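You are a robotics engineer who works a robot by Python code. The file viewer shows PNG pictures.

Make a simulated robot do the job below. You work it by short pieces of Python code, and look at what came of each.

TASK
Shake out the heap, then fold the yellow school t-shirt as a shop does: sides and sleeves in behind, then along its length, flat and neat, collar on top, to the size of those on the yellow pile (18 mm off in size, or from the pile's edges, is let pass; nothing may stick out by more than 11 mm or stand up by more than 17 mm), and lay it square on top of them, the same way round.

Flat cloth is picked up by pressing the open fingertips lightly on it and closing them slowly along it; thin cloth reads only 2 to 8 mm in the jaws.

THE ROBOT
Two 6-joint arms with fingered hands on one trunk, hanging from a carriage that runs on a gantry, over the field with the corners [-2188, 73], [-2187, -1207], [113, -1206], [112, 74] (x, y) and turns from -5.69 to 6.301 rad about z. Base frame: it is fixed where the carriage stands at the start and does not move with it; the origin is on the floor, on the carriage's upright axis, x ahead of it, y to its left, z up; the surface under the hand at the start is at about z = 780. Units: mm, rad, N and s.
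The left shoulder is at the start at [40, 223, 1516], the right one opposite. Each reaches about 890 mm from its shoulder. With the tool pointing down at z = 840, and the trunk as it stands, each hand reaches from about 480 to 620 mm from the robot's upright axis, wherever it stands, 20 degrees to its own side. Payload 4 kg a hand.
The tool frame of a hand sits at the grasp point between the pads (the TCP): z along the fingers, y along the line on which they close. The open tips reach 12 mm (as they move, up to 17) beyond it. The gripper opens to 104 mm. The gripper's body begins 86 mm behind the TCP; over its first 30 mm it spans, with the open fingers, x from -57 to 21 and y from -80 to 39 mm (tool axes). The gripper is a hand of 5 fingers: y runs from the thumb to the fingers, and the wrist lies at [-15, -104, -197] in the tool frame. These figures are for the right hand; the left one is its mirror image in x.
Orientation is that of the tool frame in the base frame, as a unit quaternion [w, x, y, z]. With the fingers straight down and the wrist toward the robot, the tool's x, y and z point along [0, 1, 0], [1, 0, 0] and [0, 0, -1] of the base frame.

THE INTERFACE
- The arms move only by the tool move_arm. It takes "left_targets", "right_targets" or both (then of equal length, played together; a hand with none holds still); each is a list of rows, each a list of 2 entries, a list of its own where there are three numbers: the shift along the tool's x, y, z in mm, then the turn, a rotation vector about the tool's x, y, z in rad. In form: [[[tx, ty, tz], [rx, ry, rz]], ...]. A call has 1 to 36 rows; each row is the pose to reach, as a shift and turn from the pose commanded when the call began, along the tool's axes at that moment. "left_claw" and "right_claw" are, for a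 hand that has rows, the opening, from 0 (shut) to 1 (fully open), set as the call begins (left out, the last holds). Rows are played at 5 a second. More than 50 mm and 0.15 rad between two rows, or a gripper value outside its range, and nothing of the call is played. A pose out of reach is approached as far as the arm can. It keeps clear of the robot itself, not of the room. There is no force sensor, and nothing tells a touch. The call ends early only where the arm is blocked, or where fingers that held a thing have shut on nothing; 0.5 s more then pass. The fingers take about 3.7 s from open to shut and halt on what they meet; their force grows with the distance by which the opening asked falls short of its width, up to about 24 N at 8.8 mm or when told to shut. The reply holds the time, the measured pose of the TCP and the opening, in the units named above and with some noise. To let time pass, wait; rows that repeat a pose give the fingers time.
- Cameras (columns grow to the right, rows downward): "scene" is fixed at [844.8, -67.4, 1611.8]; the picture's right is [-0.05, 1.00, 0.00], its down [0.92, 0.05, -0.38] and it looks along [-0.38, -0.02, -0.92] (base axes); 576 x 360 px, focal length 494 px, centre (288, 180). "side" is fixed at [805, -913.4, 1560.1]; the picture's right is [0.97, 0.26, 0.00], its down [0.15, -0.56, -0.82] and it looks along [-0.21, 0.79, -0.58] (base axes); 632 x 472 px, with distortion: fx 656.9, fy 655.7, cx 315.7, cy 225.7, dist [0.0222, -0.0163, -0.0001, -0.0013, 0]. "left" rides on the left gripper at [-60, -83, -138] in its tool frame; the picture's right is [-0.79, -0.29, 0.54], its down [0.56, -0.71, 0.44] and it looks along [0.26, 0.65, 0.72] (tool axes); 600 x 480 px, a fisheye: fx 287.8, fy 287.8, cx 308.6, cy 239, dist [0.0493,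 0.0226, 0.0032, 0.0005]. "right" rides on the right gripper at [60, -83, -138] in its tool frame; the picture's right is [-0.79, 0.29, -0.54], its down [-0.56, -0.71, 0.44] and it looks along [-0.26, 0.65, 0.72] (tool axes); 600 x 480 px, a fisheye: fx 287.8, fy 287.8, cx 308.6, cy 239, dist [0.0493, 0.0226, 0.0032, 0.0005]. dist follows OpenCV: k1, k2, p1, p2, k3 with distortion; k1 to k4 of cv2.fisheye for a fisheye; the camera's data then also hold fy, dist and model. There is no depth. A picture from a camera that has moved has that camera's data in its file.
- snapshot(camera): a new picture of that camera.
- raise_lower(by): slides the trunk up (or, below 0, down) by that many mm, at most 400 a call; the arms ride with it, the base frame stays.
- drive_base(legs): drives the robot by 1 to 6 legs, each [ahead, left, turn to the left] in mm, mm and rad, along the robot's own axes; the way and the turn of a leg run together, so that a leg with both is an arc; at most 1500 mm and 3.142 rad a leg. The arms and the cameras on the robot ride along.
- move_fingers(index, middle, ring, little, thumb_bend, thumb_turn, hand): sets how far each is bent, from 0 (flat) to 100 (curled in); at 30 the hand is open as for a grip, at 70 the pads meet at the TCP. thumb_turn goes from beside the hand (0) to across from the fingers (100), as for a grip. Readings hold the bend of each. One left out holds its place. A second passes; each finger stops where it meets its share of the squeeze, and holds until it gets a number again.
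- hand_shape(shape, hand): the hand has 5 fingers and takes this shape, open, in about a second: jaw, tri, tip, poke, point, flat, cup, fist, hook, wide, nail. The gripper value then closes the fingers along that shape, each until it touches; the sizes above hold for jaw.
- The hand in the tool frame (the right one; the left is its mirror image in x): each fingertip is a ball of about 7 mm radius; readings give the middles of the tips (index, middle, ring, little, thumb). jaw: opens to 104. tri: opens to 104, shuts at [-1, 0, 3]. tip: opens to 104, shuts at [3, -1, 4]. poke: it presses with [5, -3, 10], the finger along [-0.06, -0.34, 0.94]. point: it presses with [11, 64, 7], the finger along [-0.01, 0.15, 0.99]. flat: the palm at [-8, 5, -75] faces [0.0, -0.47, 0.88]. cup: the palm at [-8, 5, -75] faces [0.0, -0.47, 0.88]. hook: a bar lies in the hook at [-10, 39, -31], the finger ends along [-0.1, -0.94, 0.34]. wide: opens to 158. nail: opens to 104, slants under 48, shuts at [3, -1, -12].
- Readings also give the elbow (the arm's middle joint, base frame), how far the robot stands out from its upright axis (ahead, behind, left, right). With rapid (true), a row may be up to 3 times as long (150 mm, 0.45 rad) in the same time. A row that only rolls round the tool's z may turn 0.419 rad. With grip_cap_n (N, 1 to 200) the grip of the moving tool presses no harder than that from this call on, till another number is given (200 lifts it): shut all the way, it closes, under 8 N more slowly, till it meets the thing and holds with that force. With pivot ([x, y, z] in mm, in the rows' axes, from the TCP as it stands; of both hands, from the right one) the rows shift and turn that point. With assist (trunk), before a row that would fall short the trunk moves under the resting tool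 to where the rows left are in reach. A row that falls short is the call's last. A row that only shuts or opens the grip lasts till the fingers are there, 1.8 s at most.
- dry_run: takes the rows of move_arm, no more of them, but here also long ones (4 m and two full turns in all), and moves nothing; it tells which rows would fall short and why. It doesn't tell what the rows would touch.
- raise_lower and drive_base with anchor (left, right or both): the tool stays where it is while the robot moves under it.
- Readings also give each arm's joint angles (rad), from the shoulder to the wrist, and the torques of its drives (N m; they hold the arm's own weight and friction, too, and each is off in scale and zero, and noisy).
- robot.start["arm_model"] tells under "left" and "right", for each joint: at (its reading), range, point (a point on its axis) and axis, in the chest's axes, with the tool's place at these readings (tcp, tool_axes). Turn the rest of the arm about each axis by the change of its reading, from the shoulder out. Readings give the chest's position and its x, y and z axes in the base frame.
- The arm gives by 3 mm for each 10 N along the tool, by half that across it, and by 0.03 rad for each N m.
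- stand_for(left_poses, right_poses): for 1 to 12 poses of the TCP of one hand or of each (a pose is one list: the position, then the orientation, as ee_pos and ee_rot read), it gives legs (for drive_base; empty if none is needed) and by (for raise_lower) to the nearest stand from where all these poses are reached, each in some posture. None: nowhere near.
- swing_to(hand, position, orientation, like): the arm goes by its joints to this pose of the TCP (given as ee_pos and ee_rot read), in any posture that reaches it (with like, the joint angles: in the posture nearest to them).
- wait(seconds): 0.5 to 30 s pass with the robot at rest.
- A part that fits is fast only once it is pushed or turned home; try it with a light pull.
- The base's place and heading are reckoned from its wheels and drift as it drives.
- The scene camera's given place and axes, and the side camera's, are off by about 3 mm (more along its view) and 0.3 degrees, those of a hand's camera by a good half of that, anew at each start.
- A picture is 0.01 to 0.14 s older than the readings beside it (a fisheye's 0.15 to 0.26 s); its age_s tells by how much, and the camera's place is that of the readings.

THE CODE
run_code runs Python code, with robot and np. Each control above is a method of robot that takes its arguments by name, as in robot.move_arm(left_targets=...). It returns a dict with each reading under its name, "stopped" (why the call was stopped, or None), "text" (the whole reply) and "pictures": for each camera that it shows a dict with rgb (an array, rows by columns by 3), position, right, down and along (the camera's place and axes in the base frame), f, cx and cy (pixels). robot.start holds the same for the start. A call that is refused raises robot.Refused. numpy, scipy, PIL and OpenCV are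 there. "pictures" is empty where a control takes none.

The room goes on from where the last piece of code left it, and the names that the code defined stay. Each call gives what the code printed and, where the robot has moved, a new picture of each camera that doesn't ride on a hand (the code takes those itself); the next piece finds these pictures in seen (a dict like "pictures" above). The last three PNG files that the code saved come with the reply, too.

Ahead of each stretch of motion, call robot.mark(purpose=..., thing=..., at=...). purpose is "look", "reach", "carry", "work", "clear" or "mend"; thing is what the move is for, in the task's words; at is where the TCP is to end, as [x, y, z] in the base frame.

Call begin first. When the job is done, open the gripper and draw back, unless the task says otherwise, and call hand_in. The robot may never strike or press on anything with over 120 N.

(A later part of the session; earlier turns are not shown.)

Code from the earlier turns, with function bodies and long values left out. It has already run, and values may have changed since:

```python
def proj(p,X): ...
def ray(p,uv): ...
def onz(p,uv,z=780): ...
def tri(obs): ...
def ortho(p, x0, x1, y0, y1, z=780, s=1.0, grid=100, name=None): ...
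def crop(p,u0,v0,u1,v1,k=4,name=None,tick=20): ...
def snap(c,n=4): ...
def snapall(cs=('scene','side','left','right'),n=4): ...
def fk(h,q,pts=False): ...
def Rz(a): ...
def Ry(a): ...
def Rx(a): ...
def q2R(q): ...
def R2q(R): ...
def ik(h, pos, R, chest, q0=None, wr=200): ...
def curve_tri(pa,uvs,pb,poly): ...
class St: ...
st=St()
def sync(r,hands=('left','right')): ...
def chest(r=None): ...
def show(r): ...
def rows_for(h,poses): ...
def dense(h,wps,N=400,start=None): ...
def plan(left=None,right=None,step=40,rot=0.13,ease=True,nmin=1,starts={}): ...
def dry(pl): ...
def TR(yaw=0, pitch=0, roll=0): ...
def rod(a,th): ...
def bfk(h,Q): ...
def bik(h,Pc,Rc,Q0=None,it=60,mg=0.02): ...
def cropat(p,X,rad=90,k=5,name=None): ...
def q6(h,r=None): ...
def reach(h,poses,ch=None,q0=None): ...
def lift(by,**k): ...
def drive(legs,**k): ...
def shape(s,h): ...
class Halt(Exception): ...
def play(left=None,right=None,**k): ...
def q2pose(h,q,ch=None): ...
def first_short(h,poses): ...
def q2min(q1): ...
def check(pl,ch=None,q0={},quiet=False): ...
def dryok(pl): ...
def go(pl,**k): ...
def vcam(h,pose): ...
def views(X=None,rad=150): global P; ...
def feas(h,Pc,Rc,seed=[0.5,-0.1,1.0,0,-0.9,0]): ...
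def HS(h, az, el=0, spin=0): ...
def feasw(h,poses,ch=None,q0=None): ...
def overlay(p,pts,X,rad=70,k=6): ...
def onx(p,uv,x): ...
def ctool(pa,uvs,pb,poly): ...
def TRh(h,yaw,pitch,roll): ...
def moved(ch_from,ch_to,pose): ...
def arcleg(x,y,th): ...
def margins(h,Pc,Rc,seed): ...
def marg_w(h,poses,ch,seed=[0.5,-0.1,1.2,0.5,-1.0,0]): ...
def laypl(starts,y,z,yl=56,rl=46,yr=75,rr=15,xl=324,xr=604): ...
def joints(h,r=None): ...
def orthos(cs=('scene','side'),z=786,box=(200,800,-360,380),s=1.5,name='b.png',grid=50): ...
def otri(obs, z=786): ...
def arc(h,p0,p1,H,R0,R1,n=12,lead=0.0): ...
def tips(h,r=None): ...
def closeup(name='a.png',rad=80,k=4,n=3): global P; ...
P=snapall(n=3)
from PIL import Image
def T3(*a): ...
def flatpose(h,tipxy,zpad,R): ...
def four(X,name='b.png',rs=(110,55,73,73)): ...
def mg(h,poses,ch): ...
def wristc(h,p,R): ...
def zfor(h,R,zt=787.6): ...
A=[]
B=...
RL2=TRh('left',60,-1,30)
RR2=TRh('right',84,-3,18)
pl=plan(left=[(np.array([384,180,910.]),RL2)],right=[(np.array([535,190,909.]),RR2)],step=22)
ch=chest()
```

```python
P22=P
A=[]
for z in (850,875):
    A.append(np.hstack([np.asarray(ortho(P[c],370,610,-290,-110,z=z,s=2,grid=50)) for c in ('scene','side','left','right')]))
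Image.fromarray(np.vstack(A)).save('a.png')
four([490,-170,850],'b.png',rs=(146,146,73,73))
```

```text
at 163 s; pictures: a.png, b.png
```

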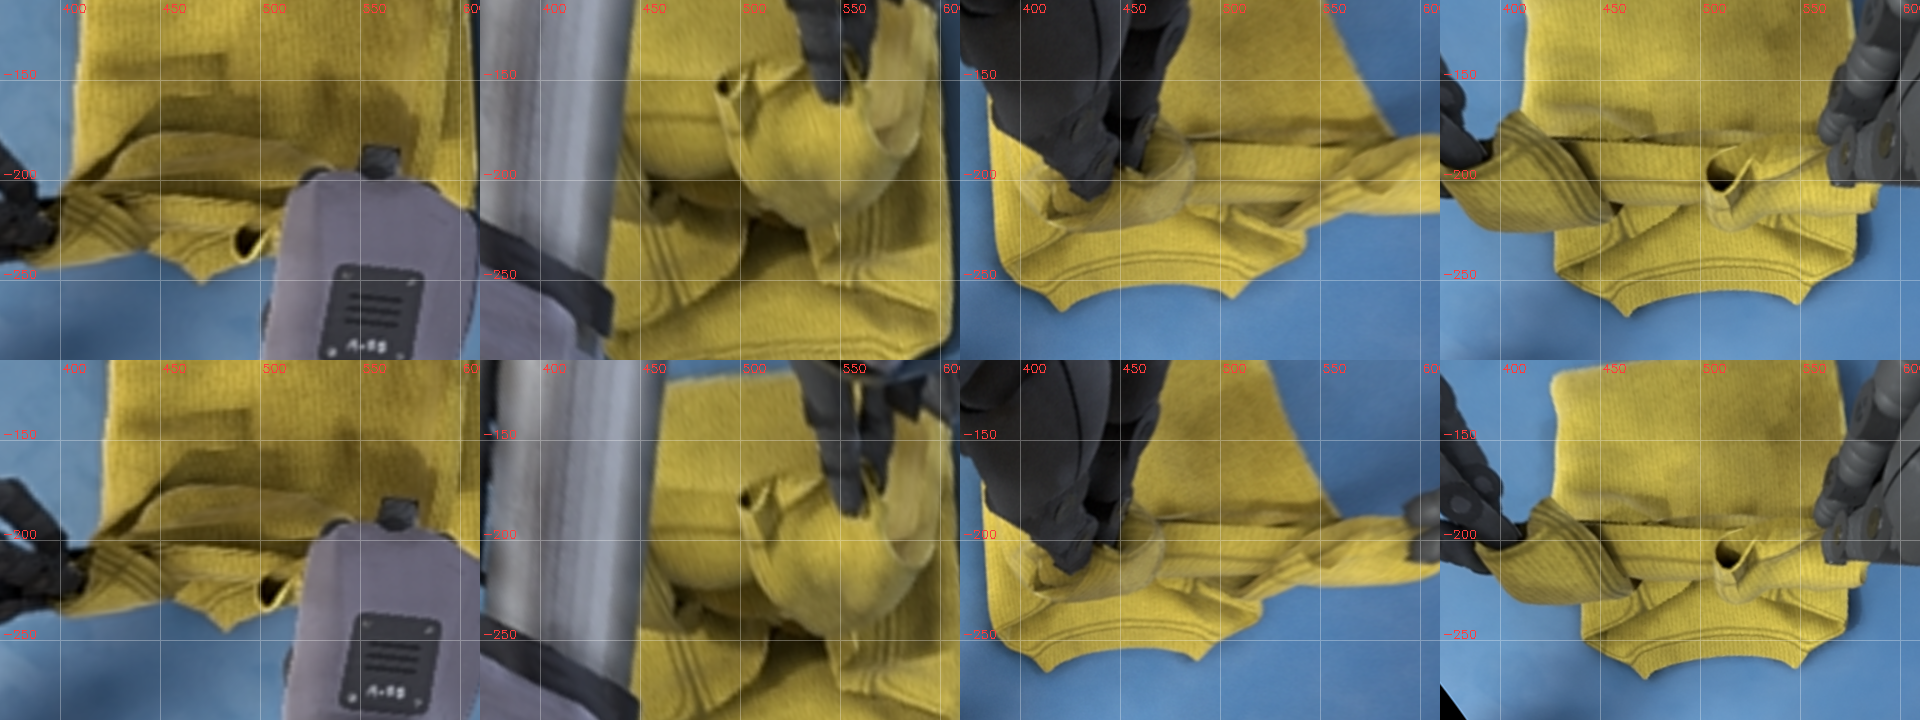

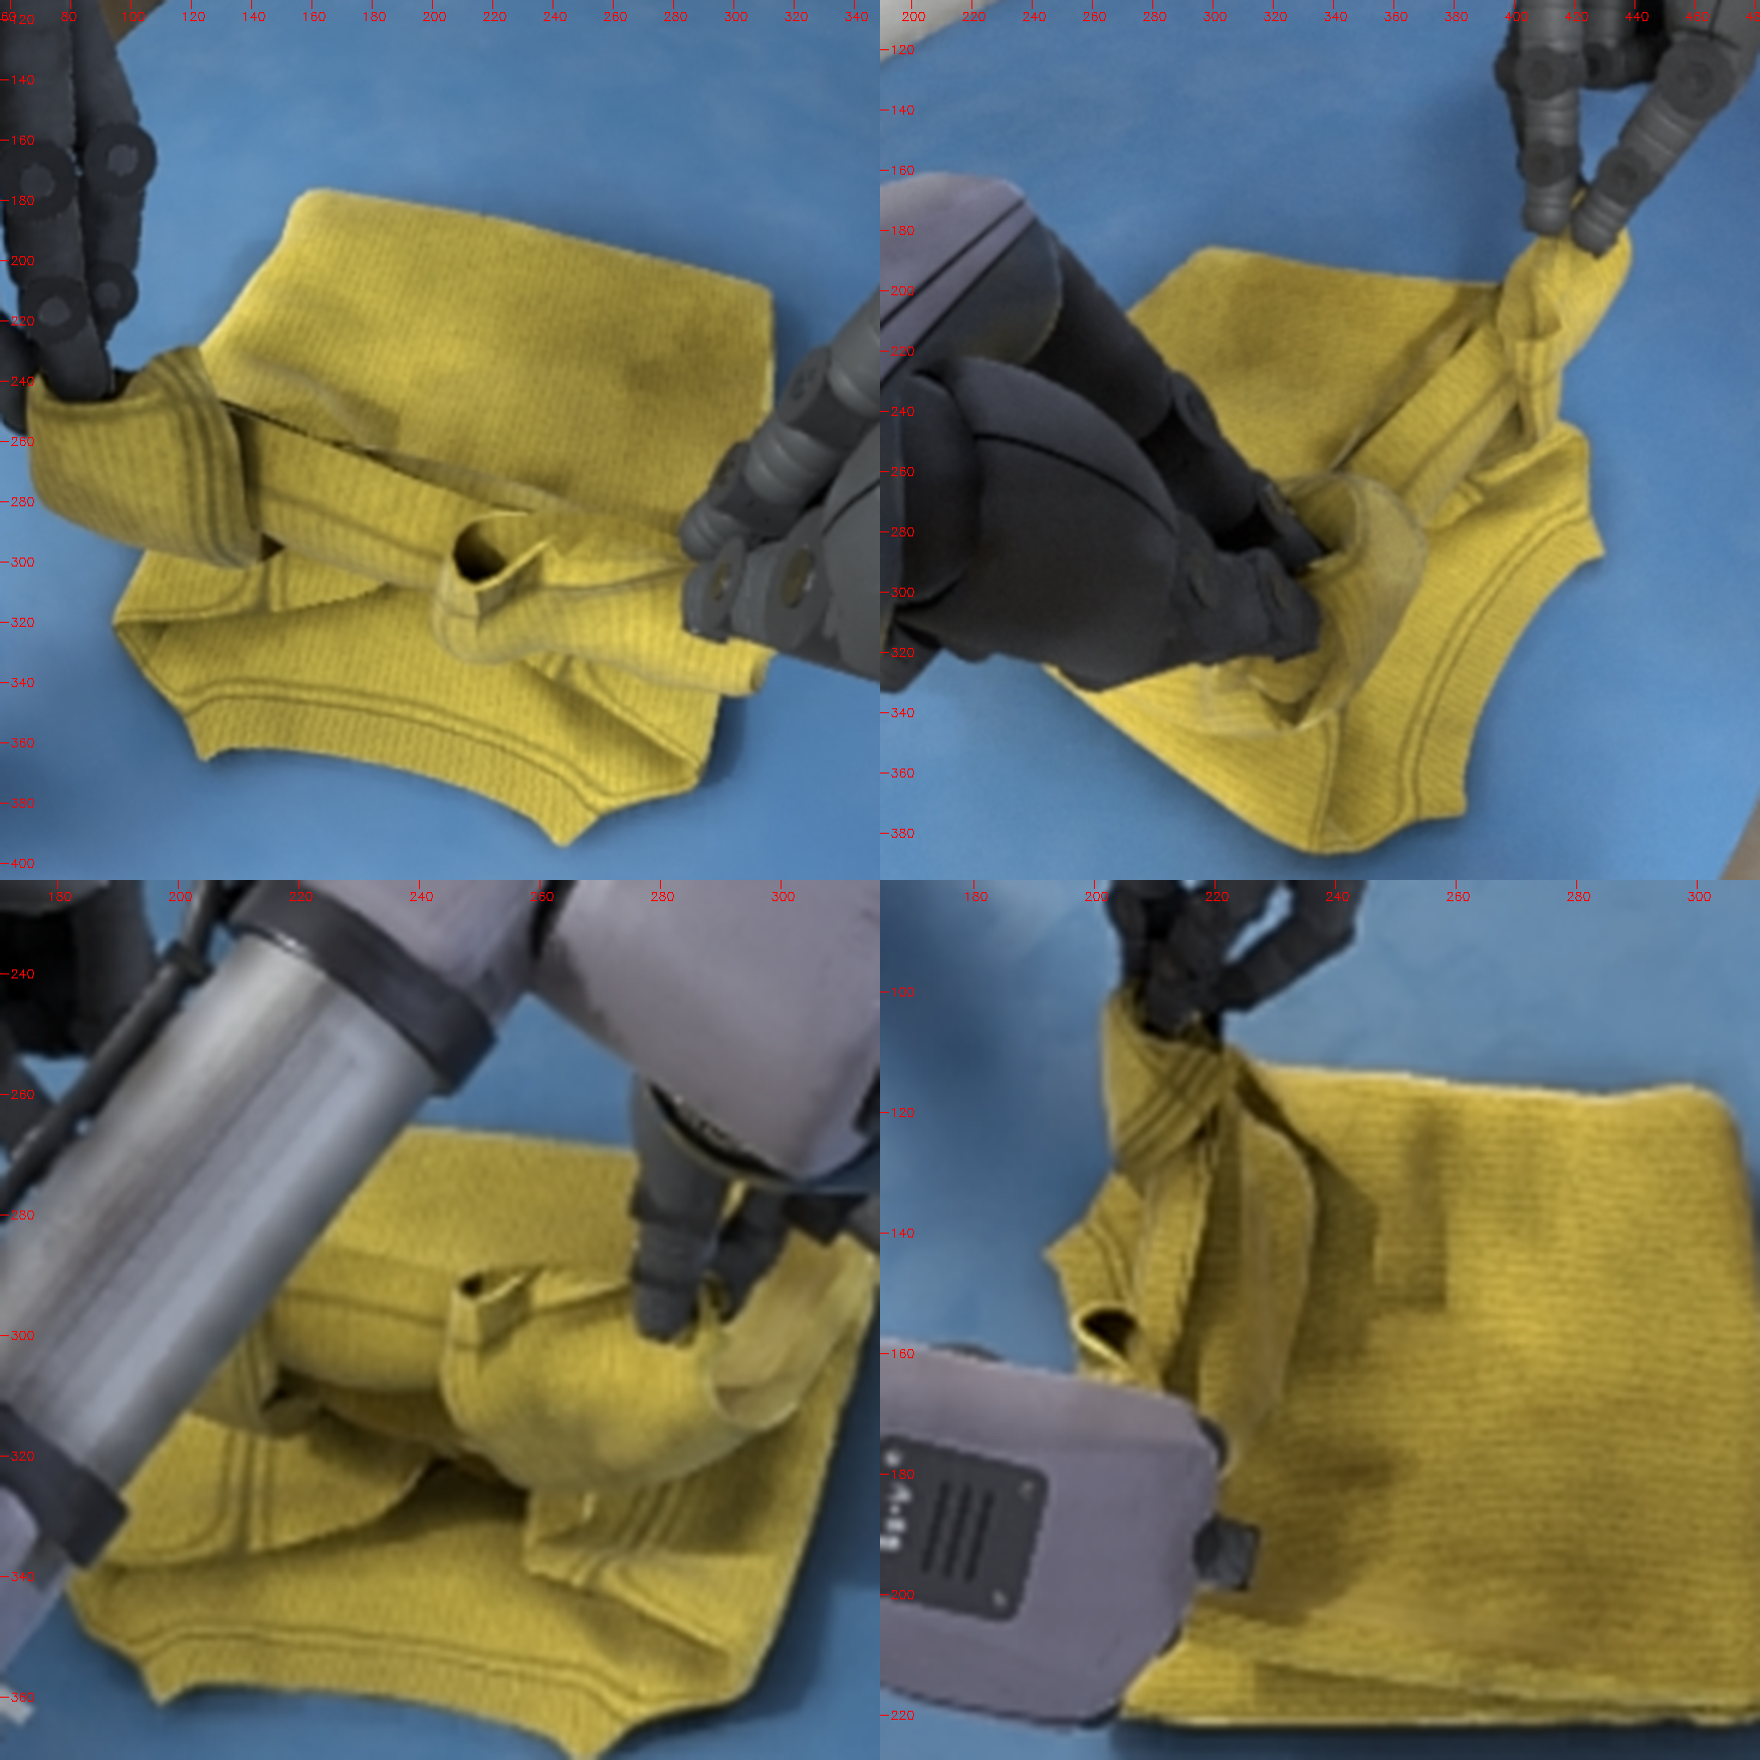

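```python
ch=chest(); print(ch)
def WP(y,z,pt,yl=58,rl=30,yr=82,rr=18,sep=151):
    xc=492-(y+205)*0.078
    return (np.array([xc-sep/2,y-2,z]),TRh('left',yl,pt,rl)),(np.array([xc+sep/2,y+2,z]),TRh('right',yr,pt,rr))
for dy in (0,-20,-40,-60):
    c=(ch[0],ch[1]+dy,ch[2],ch[3]); print('dy',dy)
    for w in [(-120,985,25),(-25,1020,45),(-25,1020,55),(-60,1003,45),(-130,940,28),(-200,872,12),(-200,872,20),(-240,830,5),(-240,830,15),(-240,830,5,52,38)]:
        l,r=WP(*w); print('  ',w,np.round(mg('left',[l],c),2),np.round(mg('right',[r],c),2))
```

```text
(110.6, -770.5, 1080.3, 0.9570801121897738)
dy 0
   (-120, 985, 25) [0.63] [0.45]
   (-25, 1020, 45) [0.71] [-1.]
   (-25, 1020, 55) [0.53] [-1.]
   (-60, 1003, 45) [0.74] [0.18]
   (-130, 940, 28) [0.44] [0.52]
   (-200, 872, 12) [-0.11] [0.61]
   (-200, 872, 20) [-0.26] [0.62]
   (-240, 830, 5) [-1.] [0.53]
   (-240, 830, 15) [-1.] [0.62]
   (-240, 830, 5, 52, 38) [-0.05] [0.53]
dy -20
   (-120, 985, 25) [0.67] [0.18]
   (-25, 1020, 45) [0.68] [-1.]
   (-25, 1020, 55) [0.5] [-1.]
   (-60, 1003, 45) [0.71] [-1.]
   (-130, 940, 28) [0.61] [0.42]
   (-200, 872, 12) [0.09] [0.58]
   (-200, 872, 20) [-0.05] [0.6]
   (-240, 830, 5) [-0.23] [0.59]
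   (-240, 830, 15) [-1.] [0.63]
   (-240, 830, 5, 52, 38) [0.14] [0.59]
dy -40
   (-120, 985, 25) [0.71] [-1.]
   (-25, 1020, 45) [0.64] [-1.]
   (-25, 1020, 55) [0.47] [-1.]
   (-60, 1003, 45) [0.67] [-1.]
   (-130, 940, 28) [0.77] [0.1]
   (-200, 872, 12) [0.28] [0.44]
   (-200, 872, 20) [0.15] [0.58]
   (-240, 830, 5) [-0.04] [0.56]
   (-240, 830, 15) [-0.21] [0.65]
   (-240, 830, 5, 52, 38) [0.32] [0.56]
dy -60
   (-120, 985, 25) [0.75] [-1.]
   (-25, 1020, 45) [0.6] [-1.]
   (-25, 1020, 55) [0.44] [-1.]
   (-60, 1003, 45) [0.64] [-1.]
   (-130, 940, 28) [0.86] [-1.]
   (-200, 872, 12) [0.46] [0.18]
   (-200, 872, 20) [0.33] [0.46]
   (-240, 830, 5) [0.15] [0.37]
   (-240, 830, 15) [-0.02] [0.62]
   (-240, 830, 5, 52, 38) [0.5] [0.37]
at 163 s; pictures: none, as the robot has not moved
```

```python
robot.mark(purpose='mend',thing='yellow school t-shirt (fold line too near the collar)',at=[405,-55,1035])
ws=[WP(-160,950,14,59,30,83,18),WP(-105,995,30,58,30,80,18),WP(-52,1035,46,58,28,76,18)]
pl=plan(left=[w[0] for w in ws],right=[w[1] for w in ws],step=25,rot=0.10)
go(pl)
views(); orthos(('scene','side','left','right'),795,(330,650,-320,60),1.5)
```

```text
left n 10 maxerr 0.0  body 0.07@0 lim 0.11 |q5| 0.97 dq 0.11 elb y<-390 z>867 wr y<-161 z>1076 end [ 0.84 -0.04  1.6   0.37 -0.97  0.08]
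right n 10 maxerr 0.0  body 0.11@9 lim 0.11 |q5| 0.60 dq 0.14 elb y<-542 z>997 wr y<-266 z>1087 end [ 1.34 -0.29  0.61  0.61 -0.6  -0.41]
t 165.5 stopped None chest [ 110.6   -771.    1080.2      0.957]
  left [ 404.2  -54.5 1035. ] err [-0.4 -0.5  0. ] rot err 0.001 w 0.0 q [ 0.84 -0.03  0.    1.6   0.37 -0.98  0.08] elb [120.0, -390.0, 874.0]
  right [ 555.1  -50.3 1035. ] err [-0.5 -0.3  0. ] rot err 0.004 w 0.0 q [ 1.34 -0.29  0.    0.61  0.61 -0.6  -0.41] elb [425.0, -542.0, 1035.0]
at 166 s; pictures: scene, side, a.png, b.png
```

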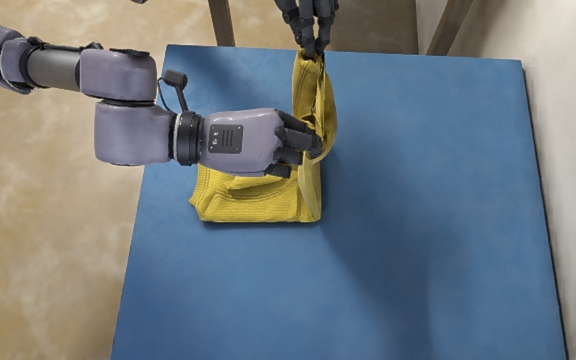

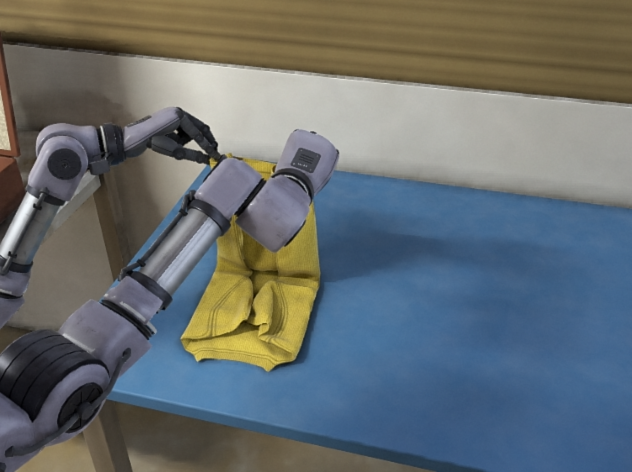

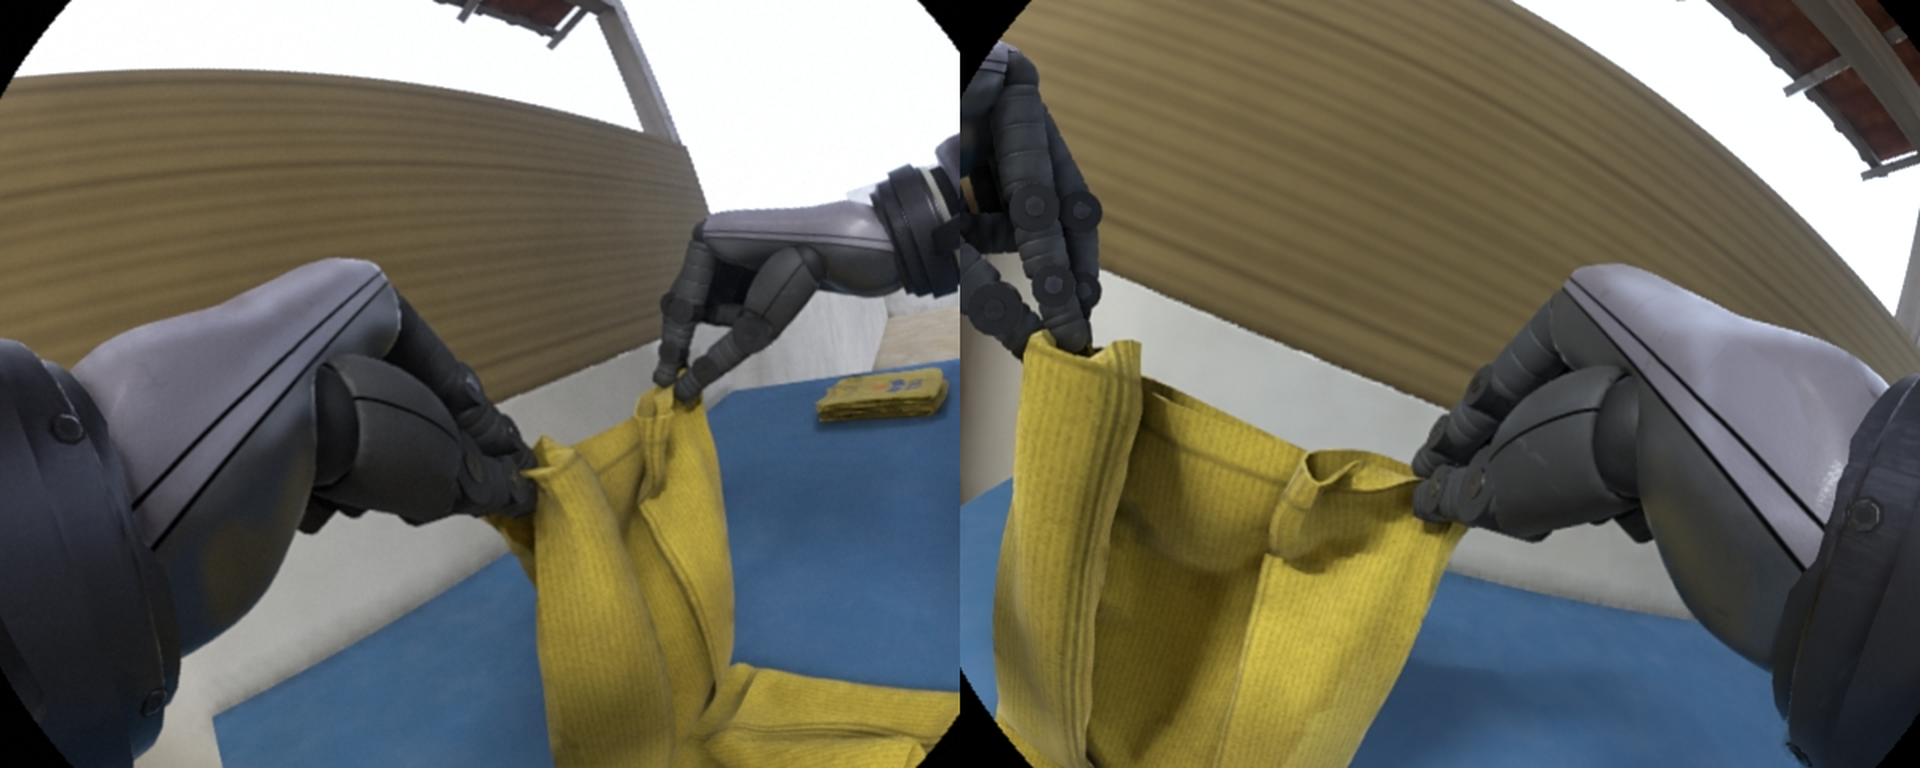

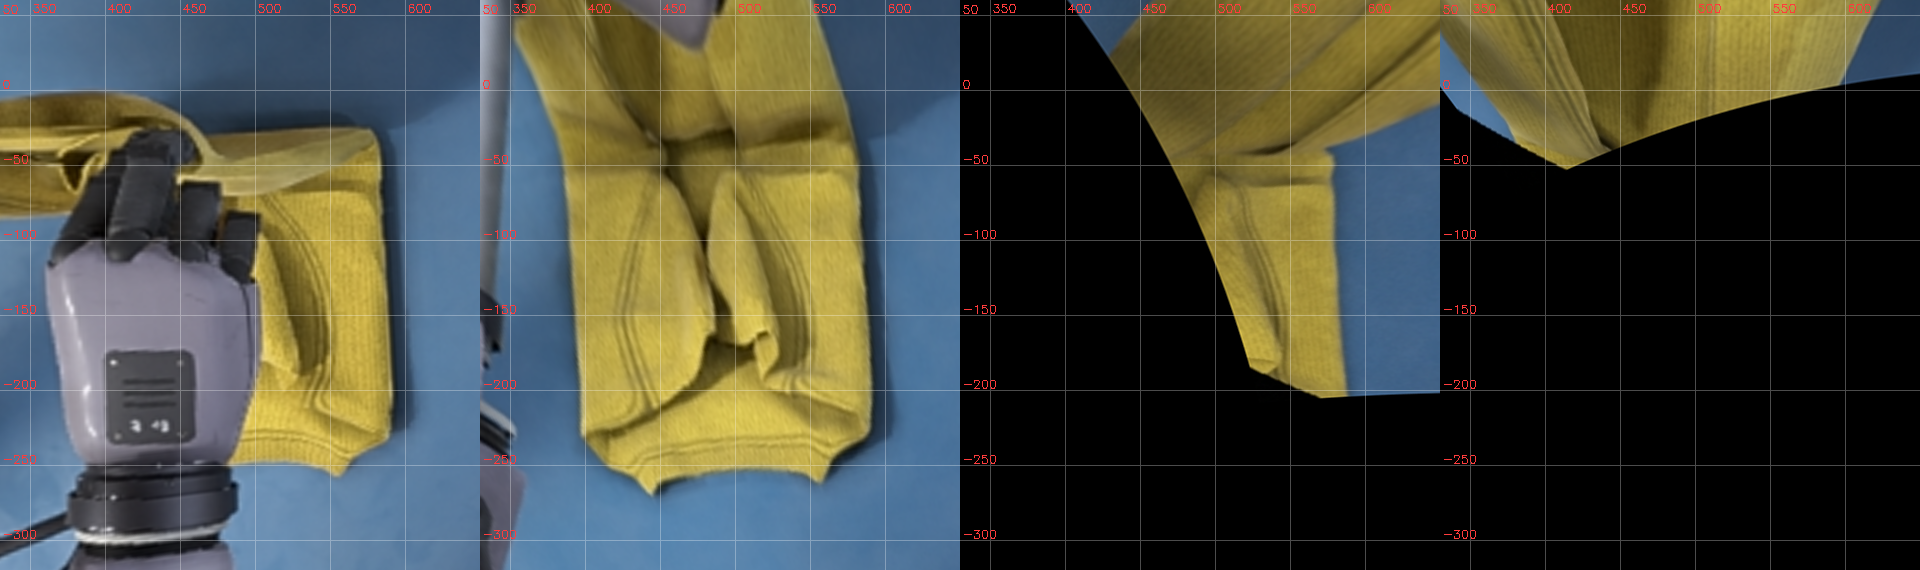

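```python
ch=chest()
drive([arcleg(ch[0]-4,ch[1]+85,ch[3])])
cur={h:(st.cmd[h][0].copy(),st.cmd[h][1].copy()) for h in ('left','right')}
pl=plan(left=[(cur['left'][0]+[0,0,-60],cur['left'][1])],right=[(cur['right'][0]+[0,0,-60],cur['right'][1])],step=20)
go(pl)
views(); orthos(('scene','side'),795,(330,650,-320,120),2)
```

```text
t 167.4 stopped None chest [ 107.1   -685.9   1080.3      0.957]
  left [ 400.8   30.6 1035.5] err [0. 0. 0.] rot err 0.000 w 0.0 q [ 0.84 -0.04  0.    1.6   0.37 -0.98  0.08] elb [117.0, -306.0, 874.0]
  right [ 551.7   34.8 1035.5] err [0. 0. 0.] rot err 0.000 w 0.0 q [ 1.34 -0.29  0.    0.61  0.61 -0.61 -0.4 ] elb [422.0, -458.0, 1035.0]
left n 5 maxerr 0.0  body 0.31@4 lim 0.37 |q5| 0.87 dq 0.03 elb y<-308 z>845 wr y<-77 z>1016 end [ 0.74 -0.03  1.59  0.41 -0.87  0.02]
right n 5 maxerr 0.0  body 0.11@0 lim 0.11 |q5| 0.54 dq 0.04 elb y<-458 z>1008 wr y<-182 z>1028 end [ 1.26 -0.28  0.6   0.7  -0.54 -0.53]
t 168.9 stopped None chest [ 107.1   -686.4   1080.3      0.957]
  left [400.6  29.7 974.6] err [-0.2 -0.9 -0.9] rot err 0.003 w 0.0 q [ 0.73 -0.03  0.    1.6   0.41 -0.87  0.02] elb [102.0, -325.0, 845.0]
  right [551.5  33.8 975.3] err [-0.2 -1.  -0.2] rot err 0.003 w 0.0 q [ 1.26 -0.28  0.    0.6   0.7  -0.55 -0.53] elb [421.0, -463.0, 1007.0]
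at 169 s; pictures: scene, side, a.png, b.png
```

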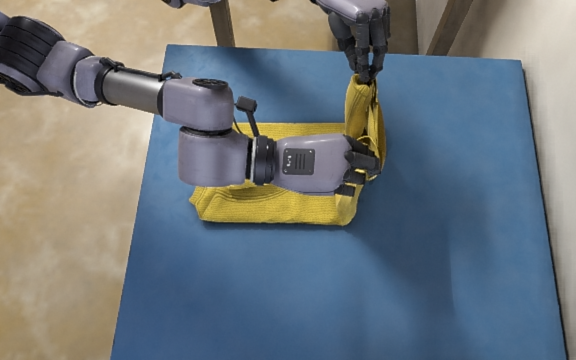

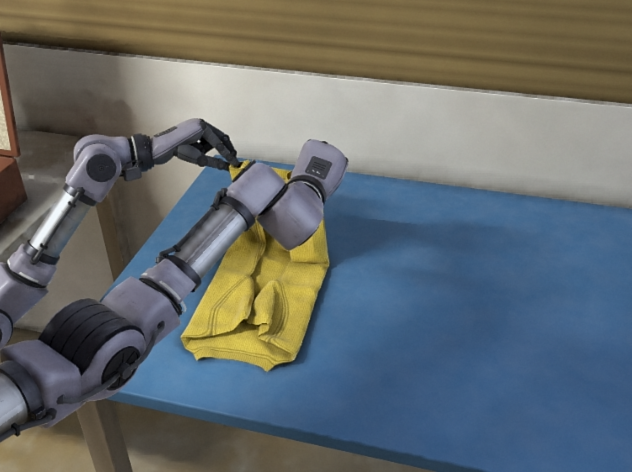

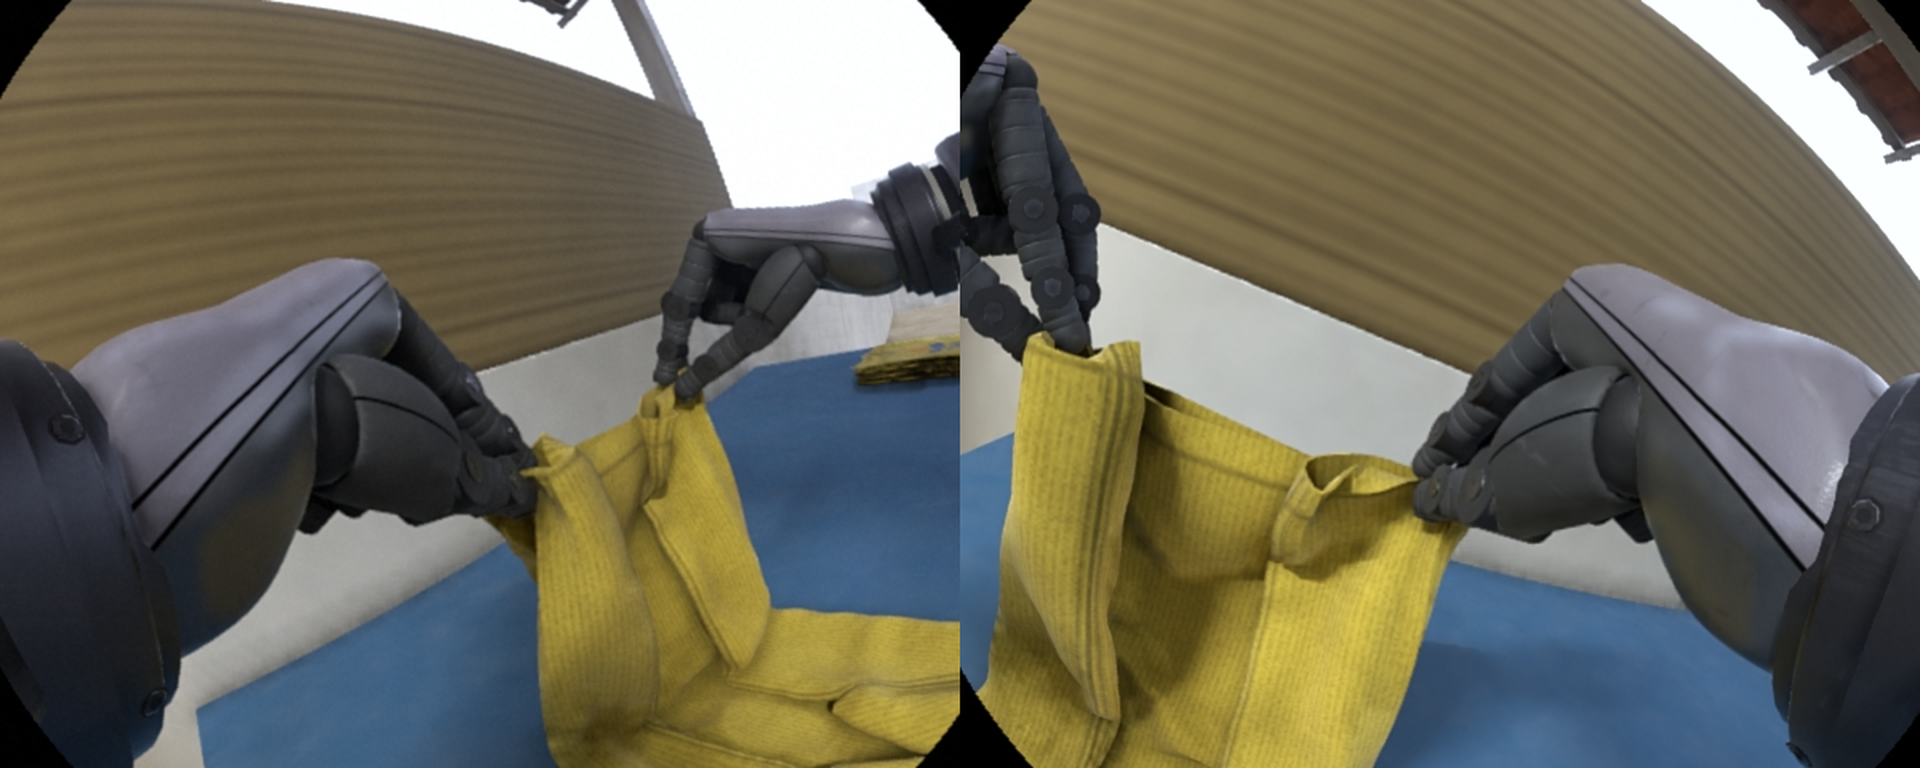

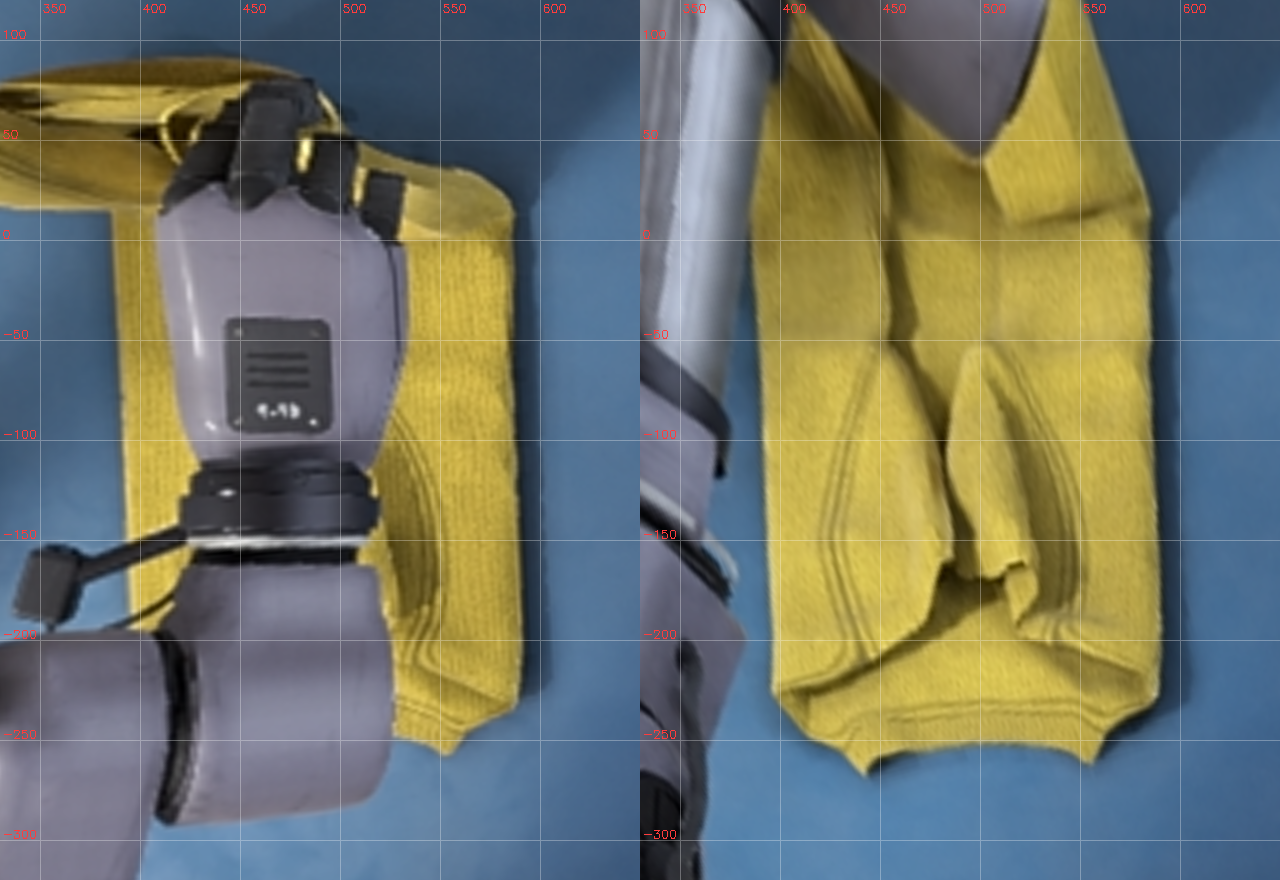

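```python
robot.mark(purpose='work',thing='yellow school t-shirt (fold along its length)',at=[420,-235,828])
ch=chest()
drive([arcleg(111,-803,ch[3])])
ws=[WP(-125,935,34,57,30,79,18),WP(-175,880,24,55,33,82,18)]
pl=plan(left=[w[0] for w in ws],right=[w[1] for w in ws],step=22,rot=0.10)
go(pl)
views(); orthos(('scene','side','left','right'),800,(330,650,-320,60),1.5)
```

```text
t 170.6 stopped None chest [ 111.2   -803.8   1080.2      0.957]
  left [404.9 -88.1 973.7] err [0. 0. 0.] rot err 0.000 w 0.0 q [ 0.73 -0.03  0.    1.6   0.41 -0.87  0.02] elb [107.0, -441.0, 845.0]
  right [555.6 -83.6 974.3] err [0. 0. 0.] rot err 0.000 w 0.0 q [ 1.26 -0.28  0.    0.6   0.7  -0.55 -0.53] elb [425.0, -579.0, 1007.0]
left n 7 maxerr 0.0  body 0.16@6 lim 0.27 |q5| 0.91 dq 0.08 elb y<-446 z>818 wr y<-199 z>981 end [ 0.61 -0.14  1.7   0.35 -1.21  0.17]
right n 7 maxerr 0.0  body 0.12@0 lim 0.13 |q5| 0.61 dq 0.11 elb y<-582 z>941 wr y<-305 z>1005 end [ 1.06 -0.22  0.92  0.51 -1.06 -0.32]
t 173.1 stopped None chest [ 111.3   -803.    1080.2      0.957]
  left [ 413.4 -175.2  880.2] err [-0.8  1.8  0.2] rot err 0.004 w 0.0 q [ 0.61 -0.13  0.    1.7   0.36 -1.22  0.17] elb [116.0, -488.0, 818.0]
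  right [ 565.6 -172.   880.8] err [0.4 1.  0.8] rot err 0.003 w 0.0 q [ 1.06 -0.22  0.    0.92  0.52 -1.06 -0.33] elb [434.0, -605.0, 942.0]
at 173 s; pictures: scene, side, a.png, b.png
```

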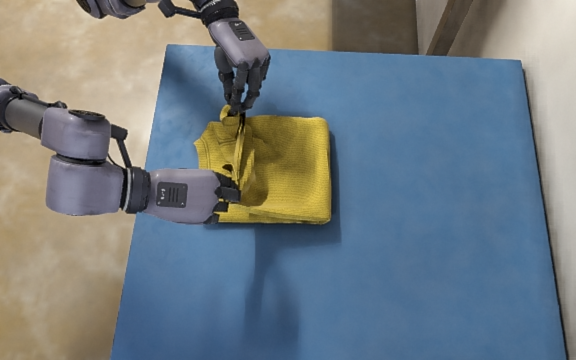

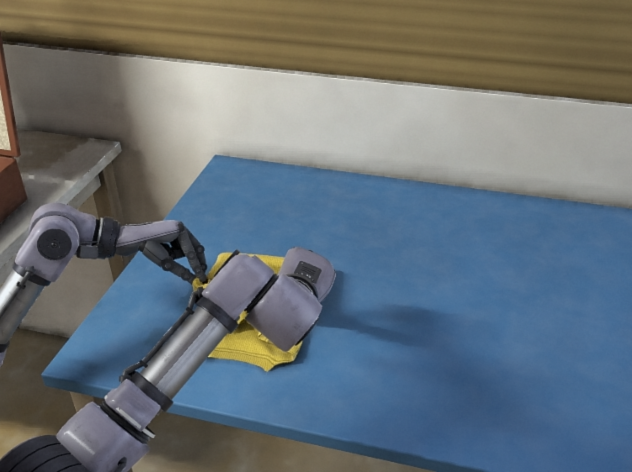

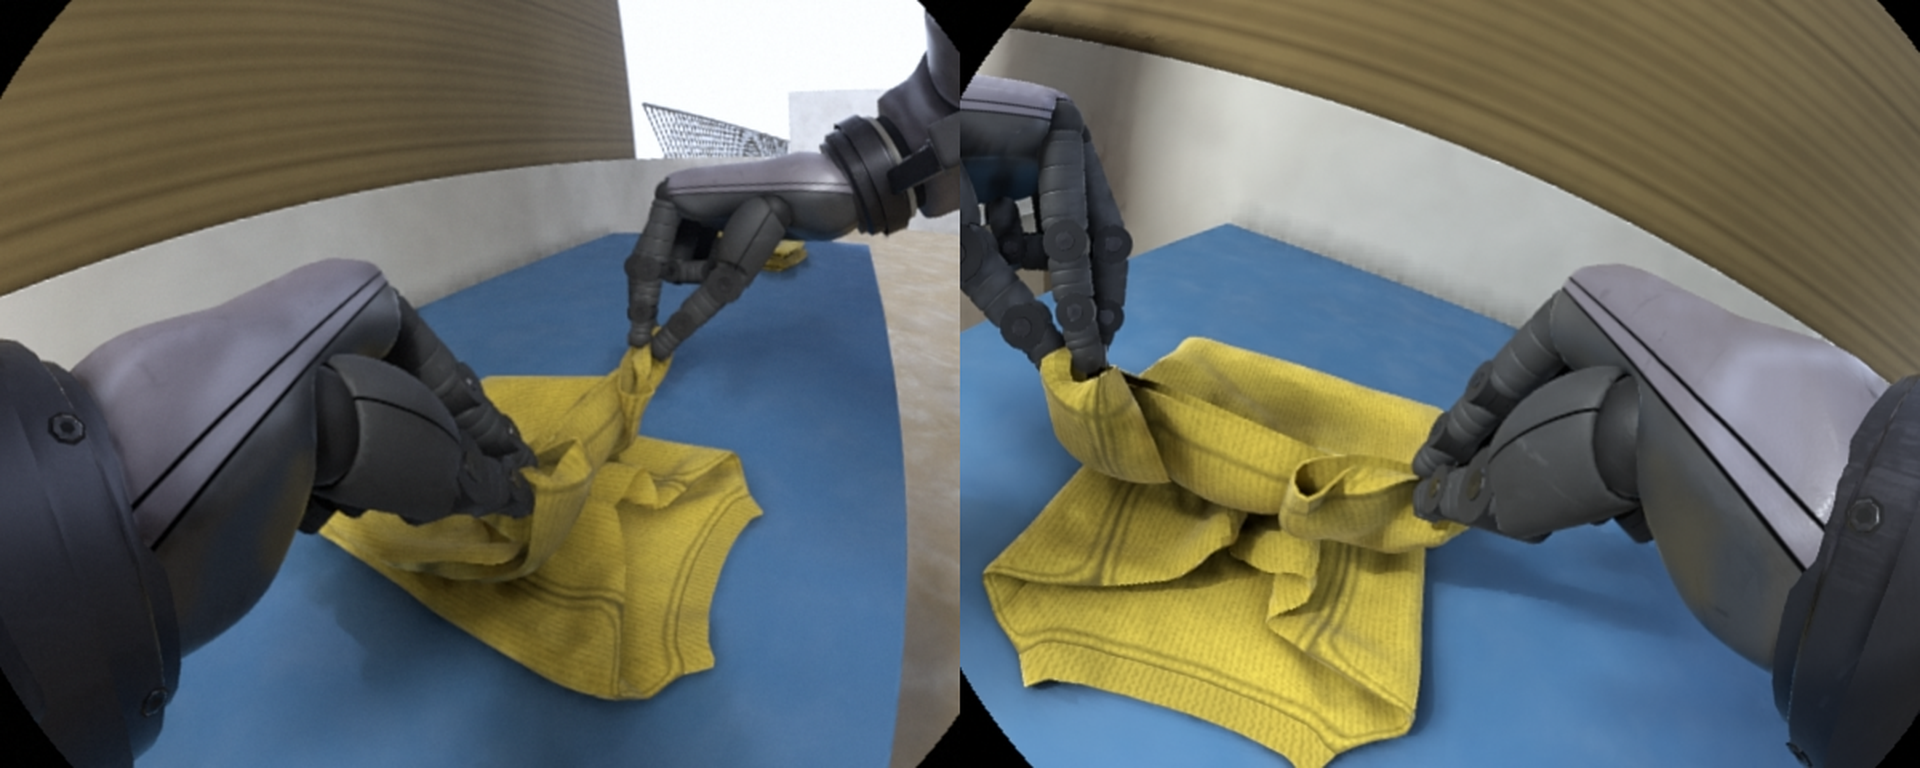

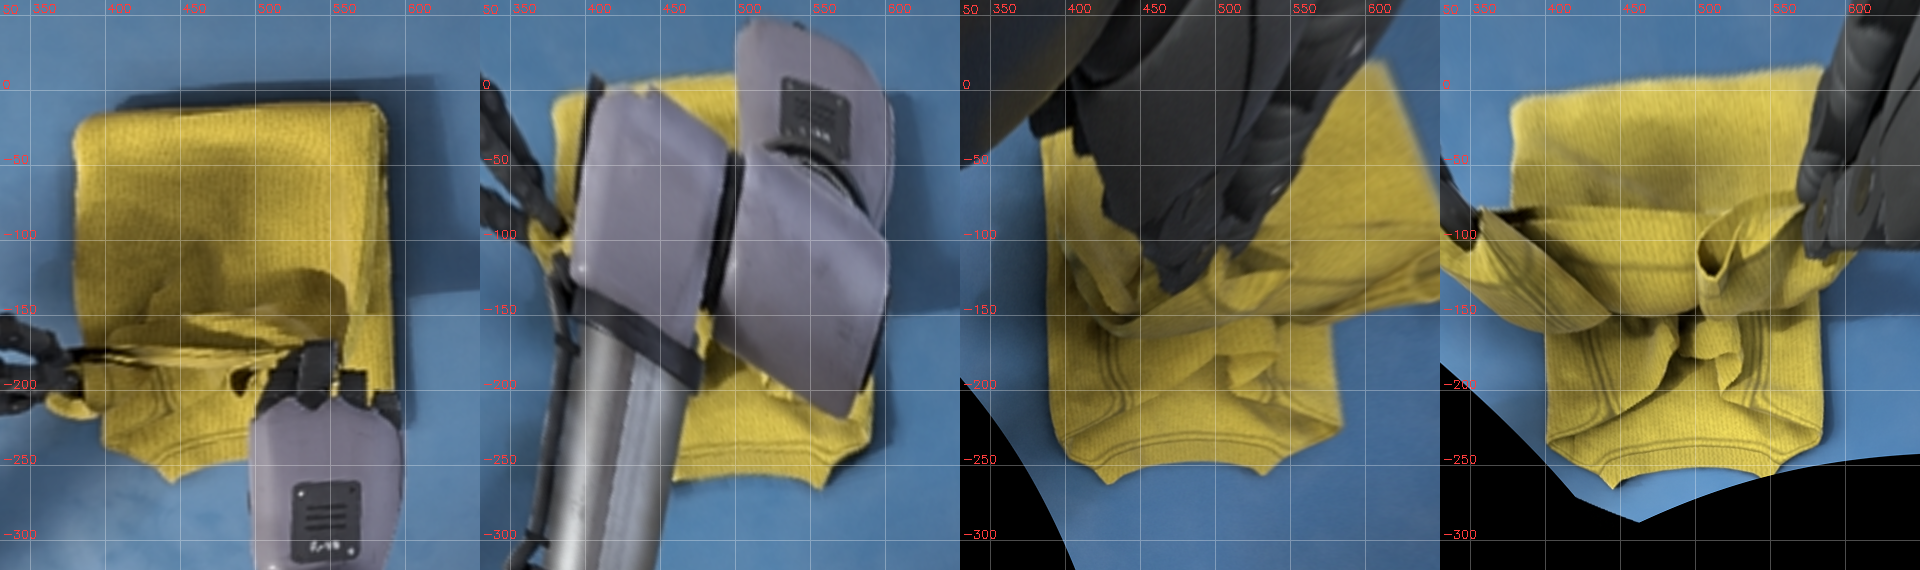

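```python
l1,r1=WP(-210,850,17,54,35,83,18)
l2=(np.array([419,-243,823.]),TRh('left',53,11,37)); r2=(np.array([572,-236,823.]),TRh('right',85,14,18))
pl=plan(left=[l1,l2],right=[r1,r2],step=18,rot=0.10)
go(pl)
views(); orthos(('scene','side','left','right'),805,(330,650,-320,60),1.5)
```

```text
left n 6 maxerr 0.0  body 0.04@5 lim 0.18 |q5| 1.23 dq 0.04 elb y<-494 z>803 wr y<-242 z>949 end [ 0.51 -0.22  1.75  0.33 -1.37  0.24]
right n 6 maxerr 0.0  body 0.19@0 lim 0.19 |q5| 1.09 dq 0.06 elb y<-608 z>902 wr y<-356 z>975 end [ 0.93 -0.16  1.08  0.5  -1.29 -0.32]
t 175.4 stopped None chest [ 111.4   -802.8   1080.3      0.957]
  left [ 418.2 -240.6  823.6] err [-0.8  2.4  0.6] rot err 0.004 w 0.0 q [ 0.52 -0.22  0.    1.74  0.33 -1.37  0.24] elb [124.0, -527.0, 803.0]
  right [ 572.3 -235.4  823.5] err [0.3 0.6 0.5] rot err 0.003 w 0.0 q [ 0.93 -0.16  0.    1.08  0.5  -1.29 -0.31] elb [438.0, -629.0, 903.0]
at 175 s; pictures: scene, side, a.png, b.png
```

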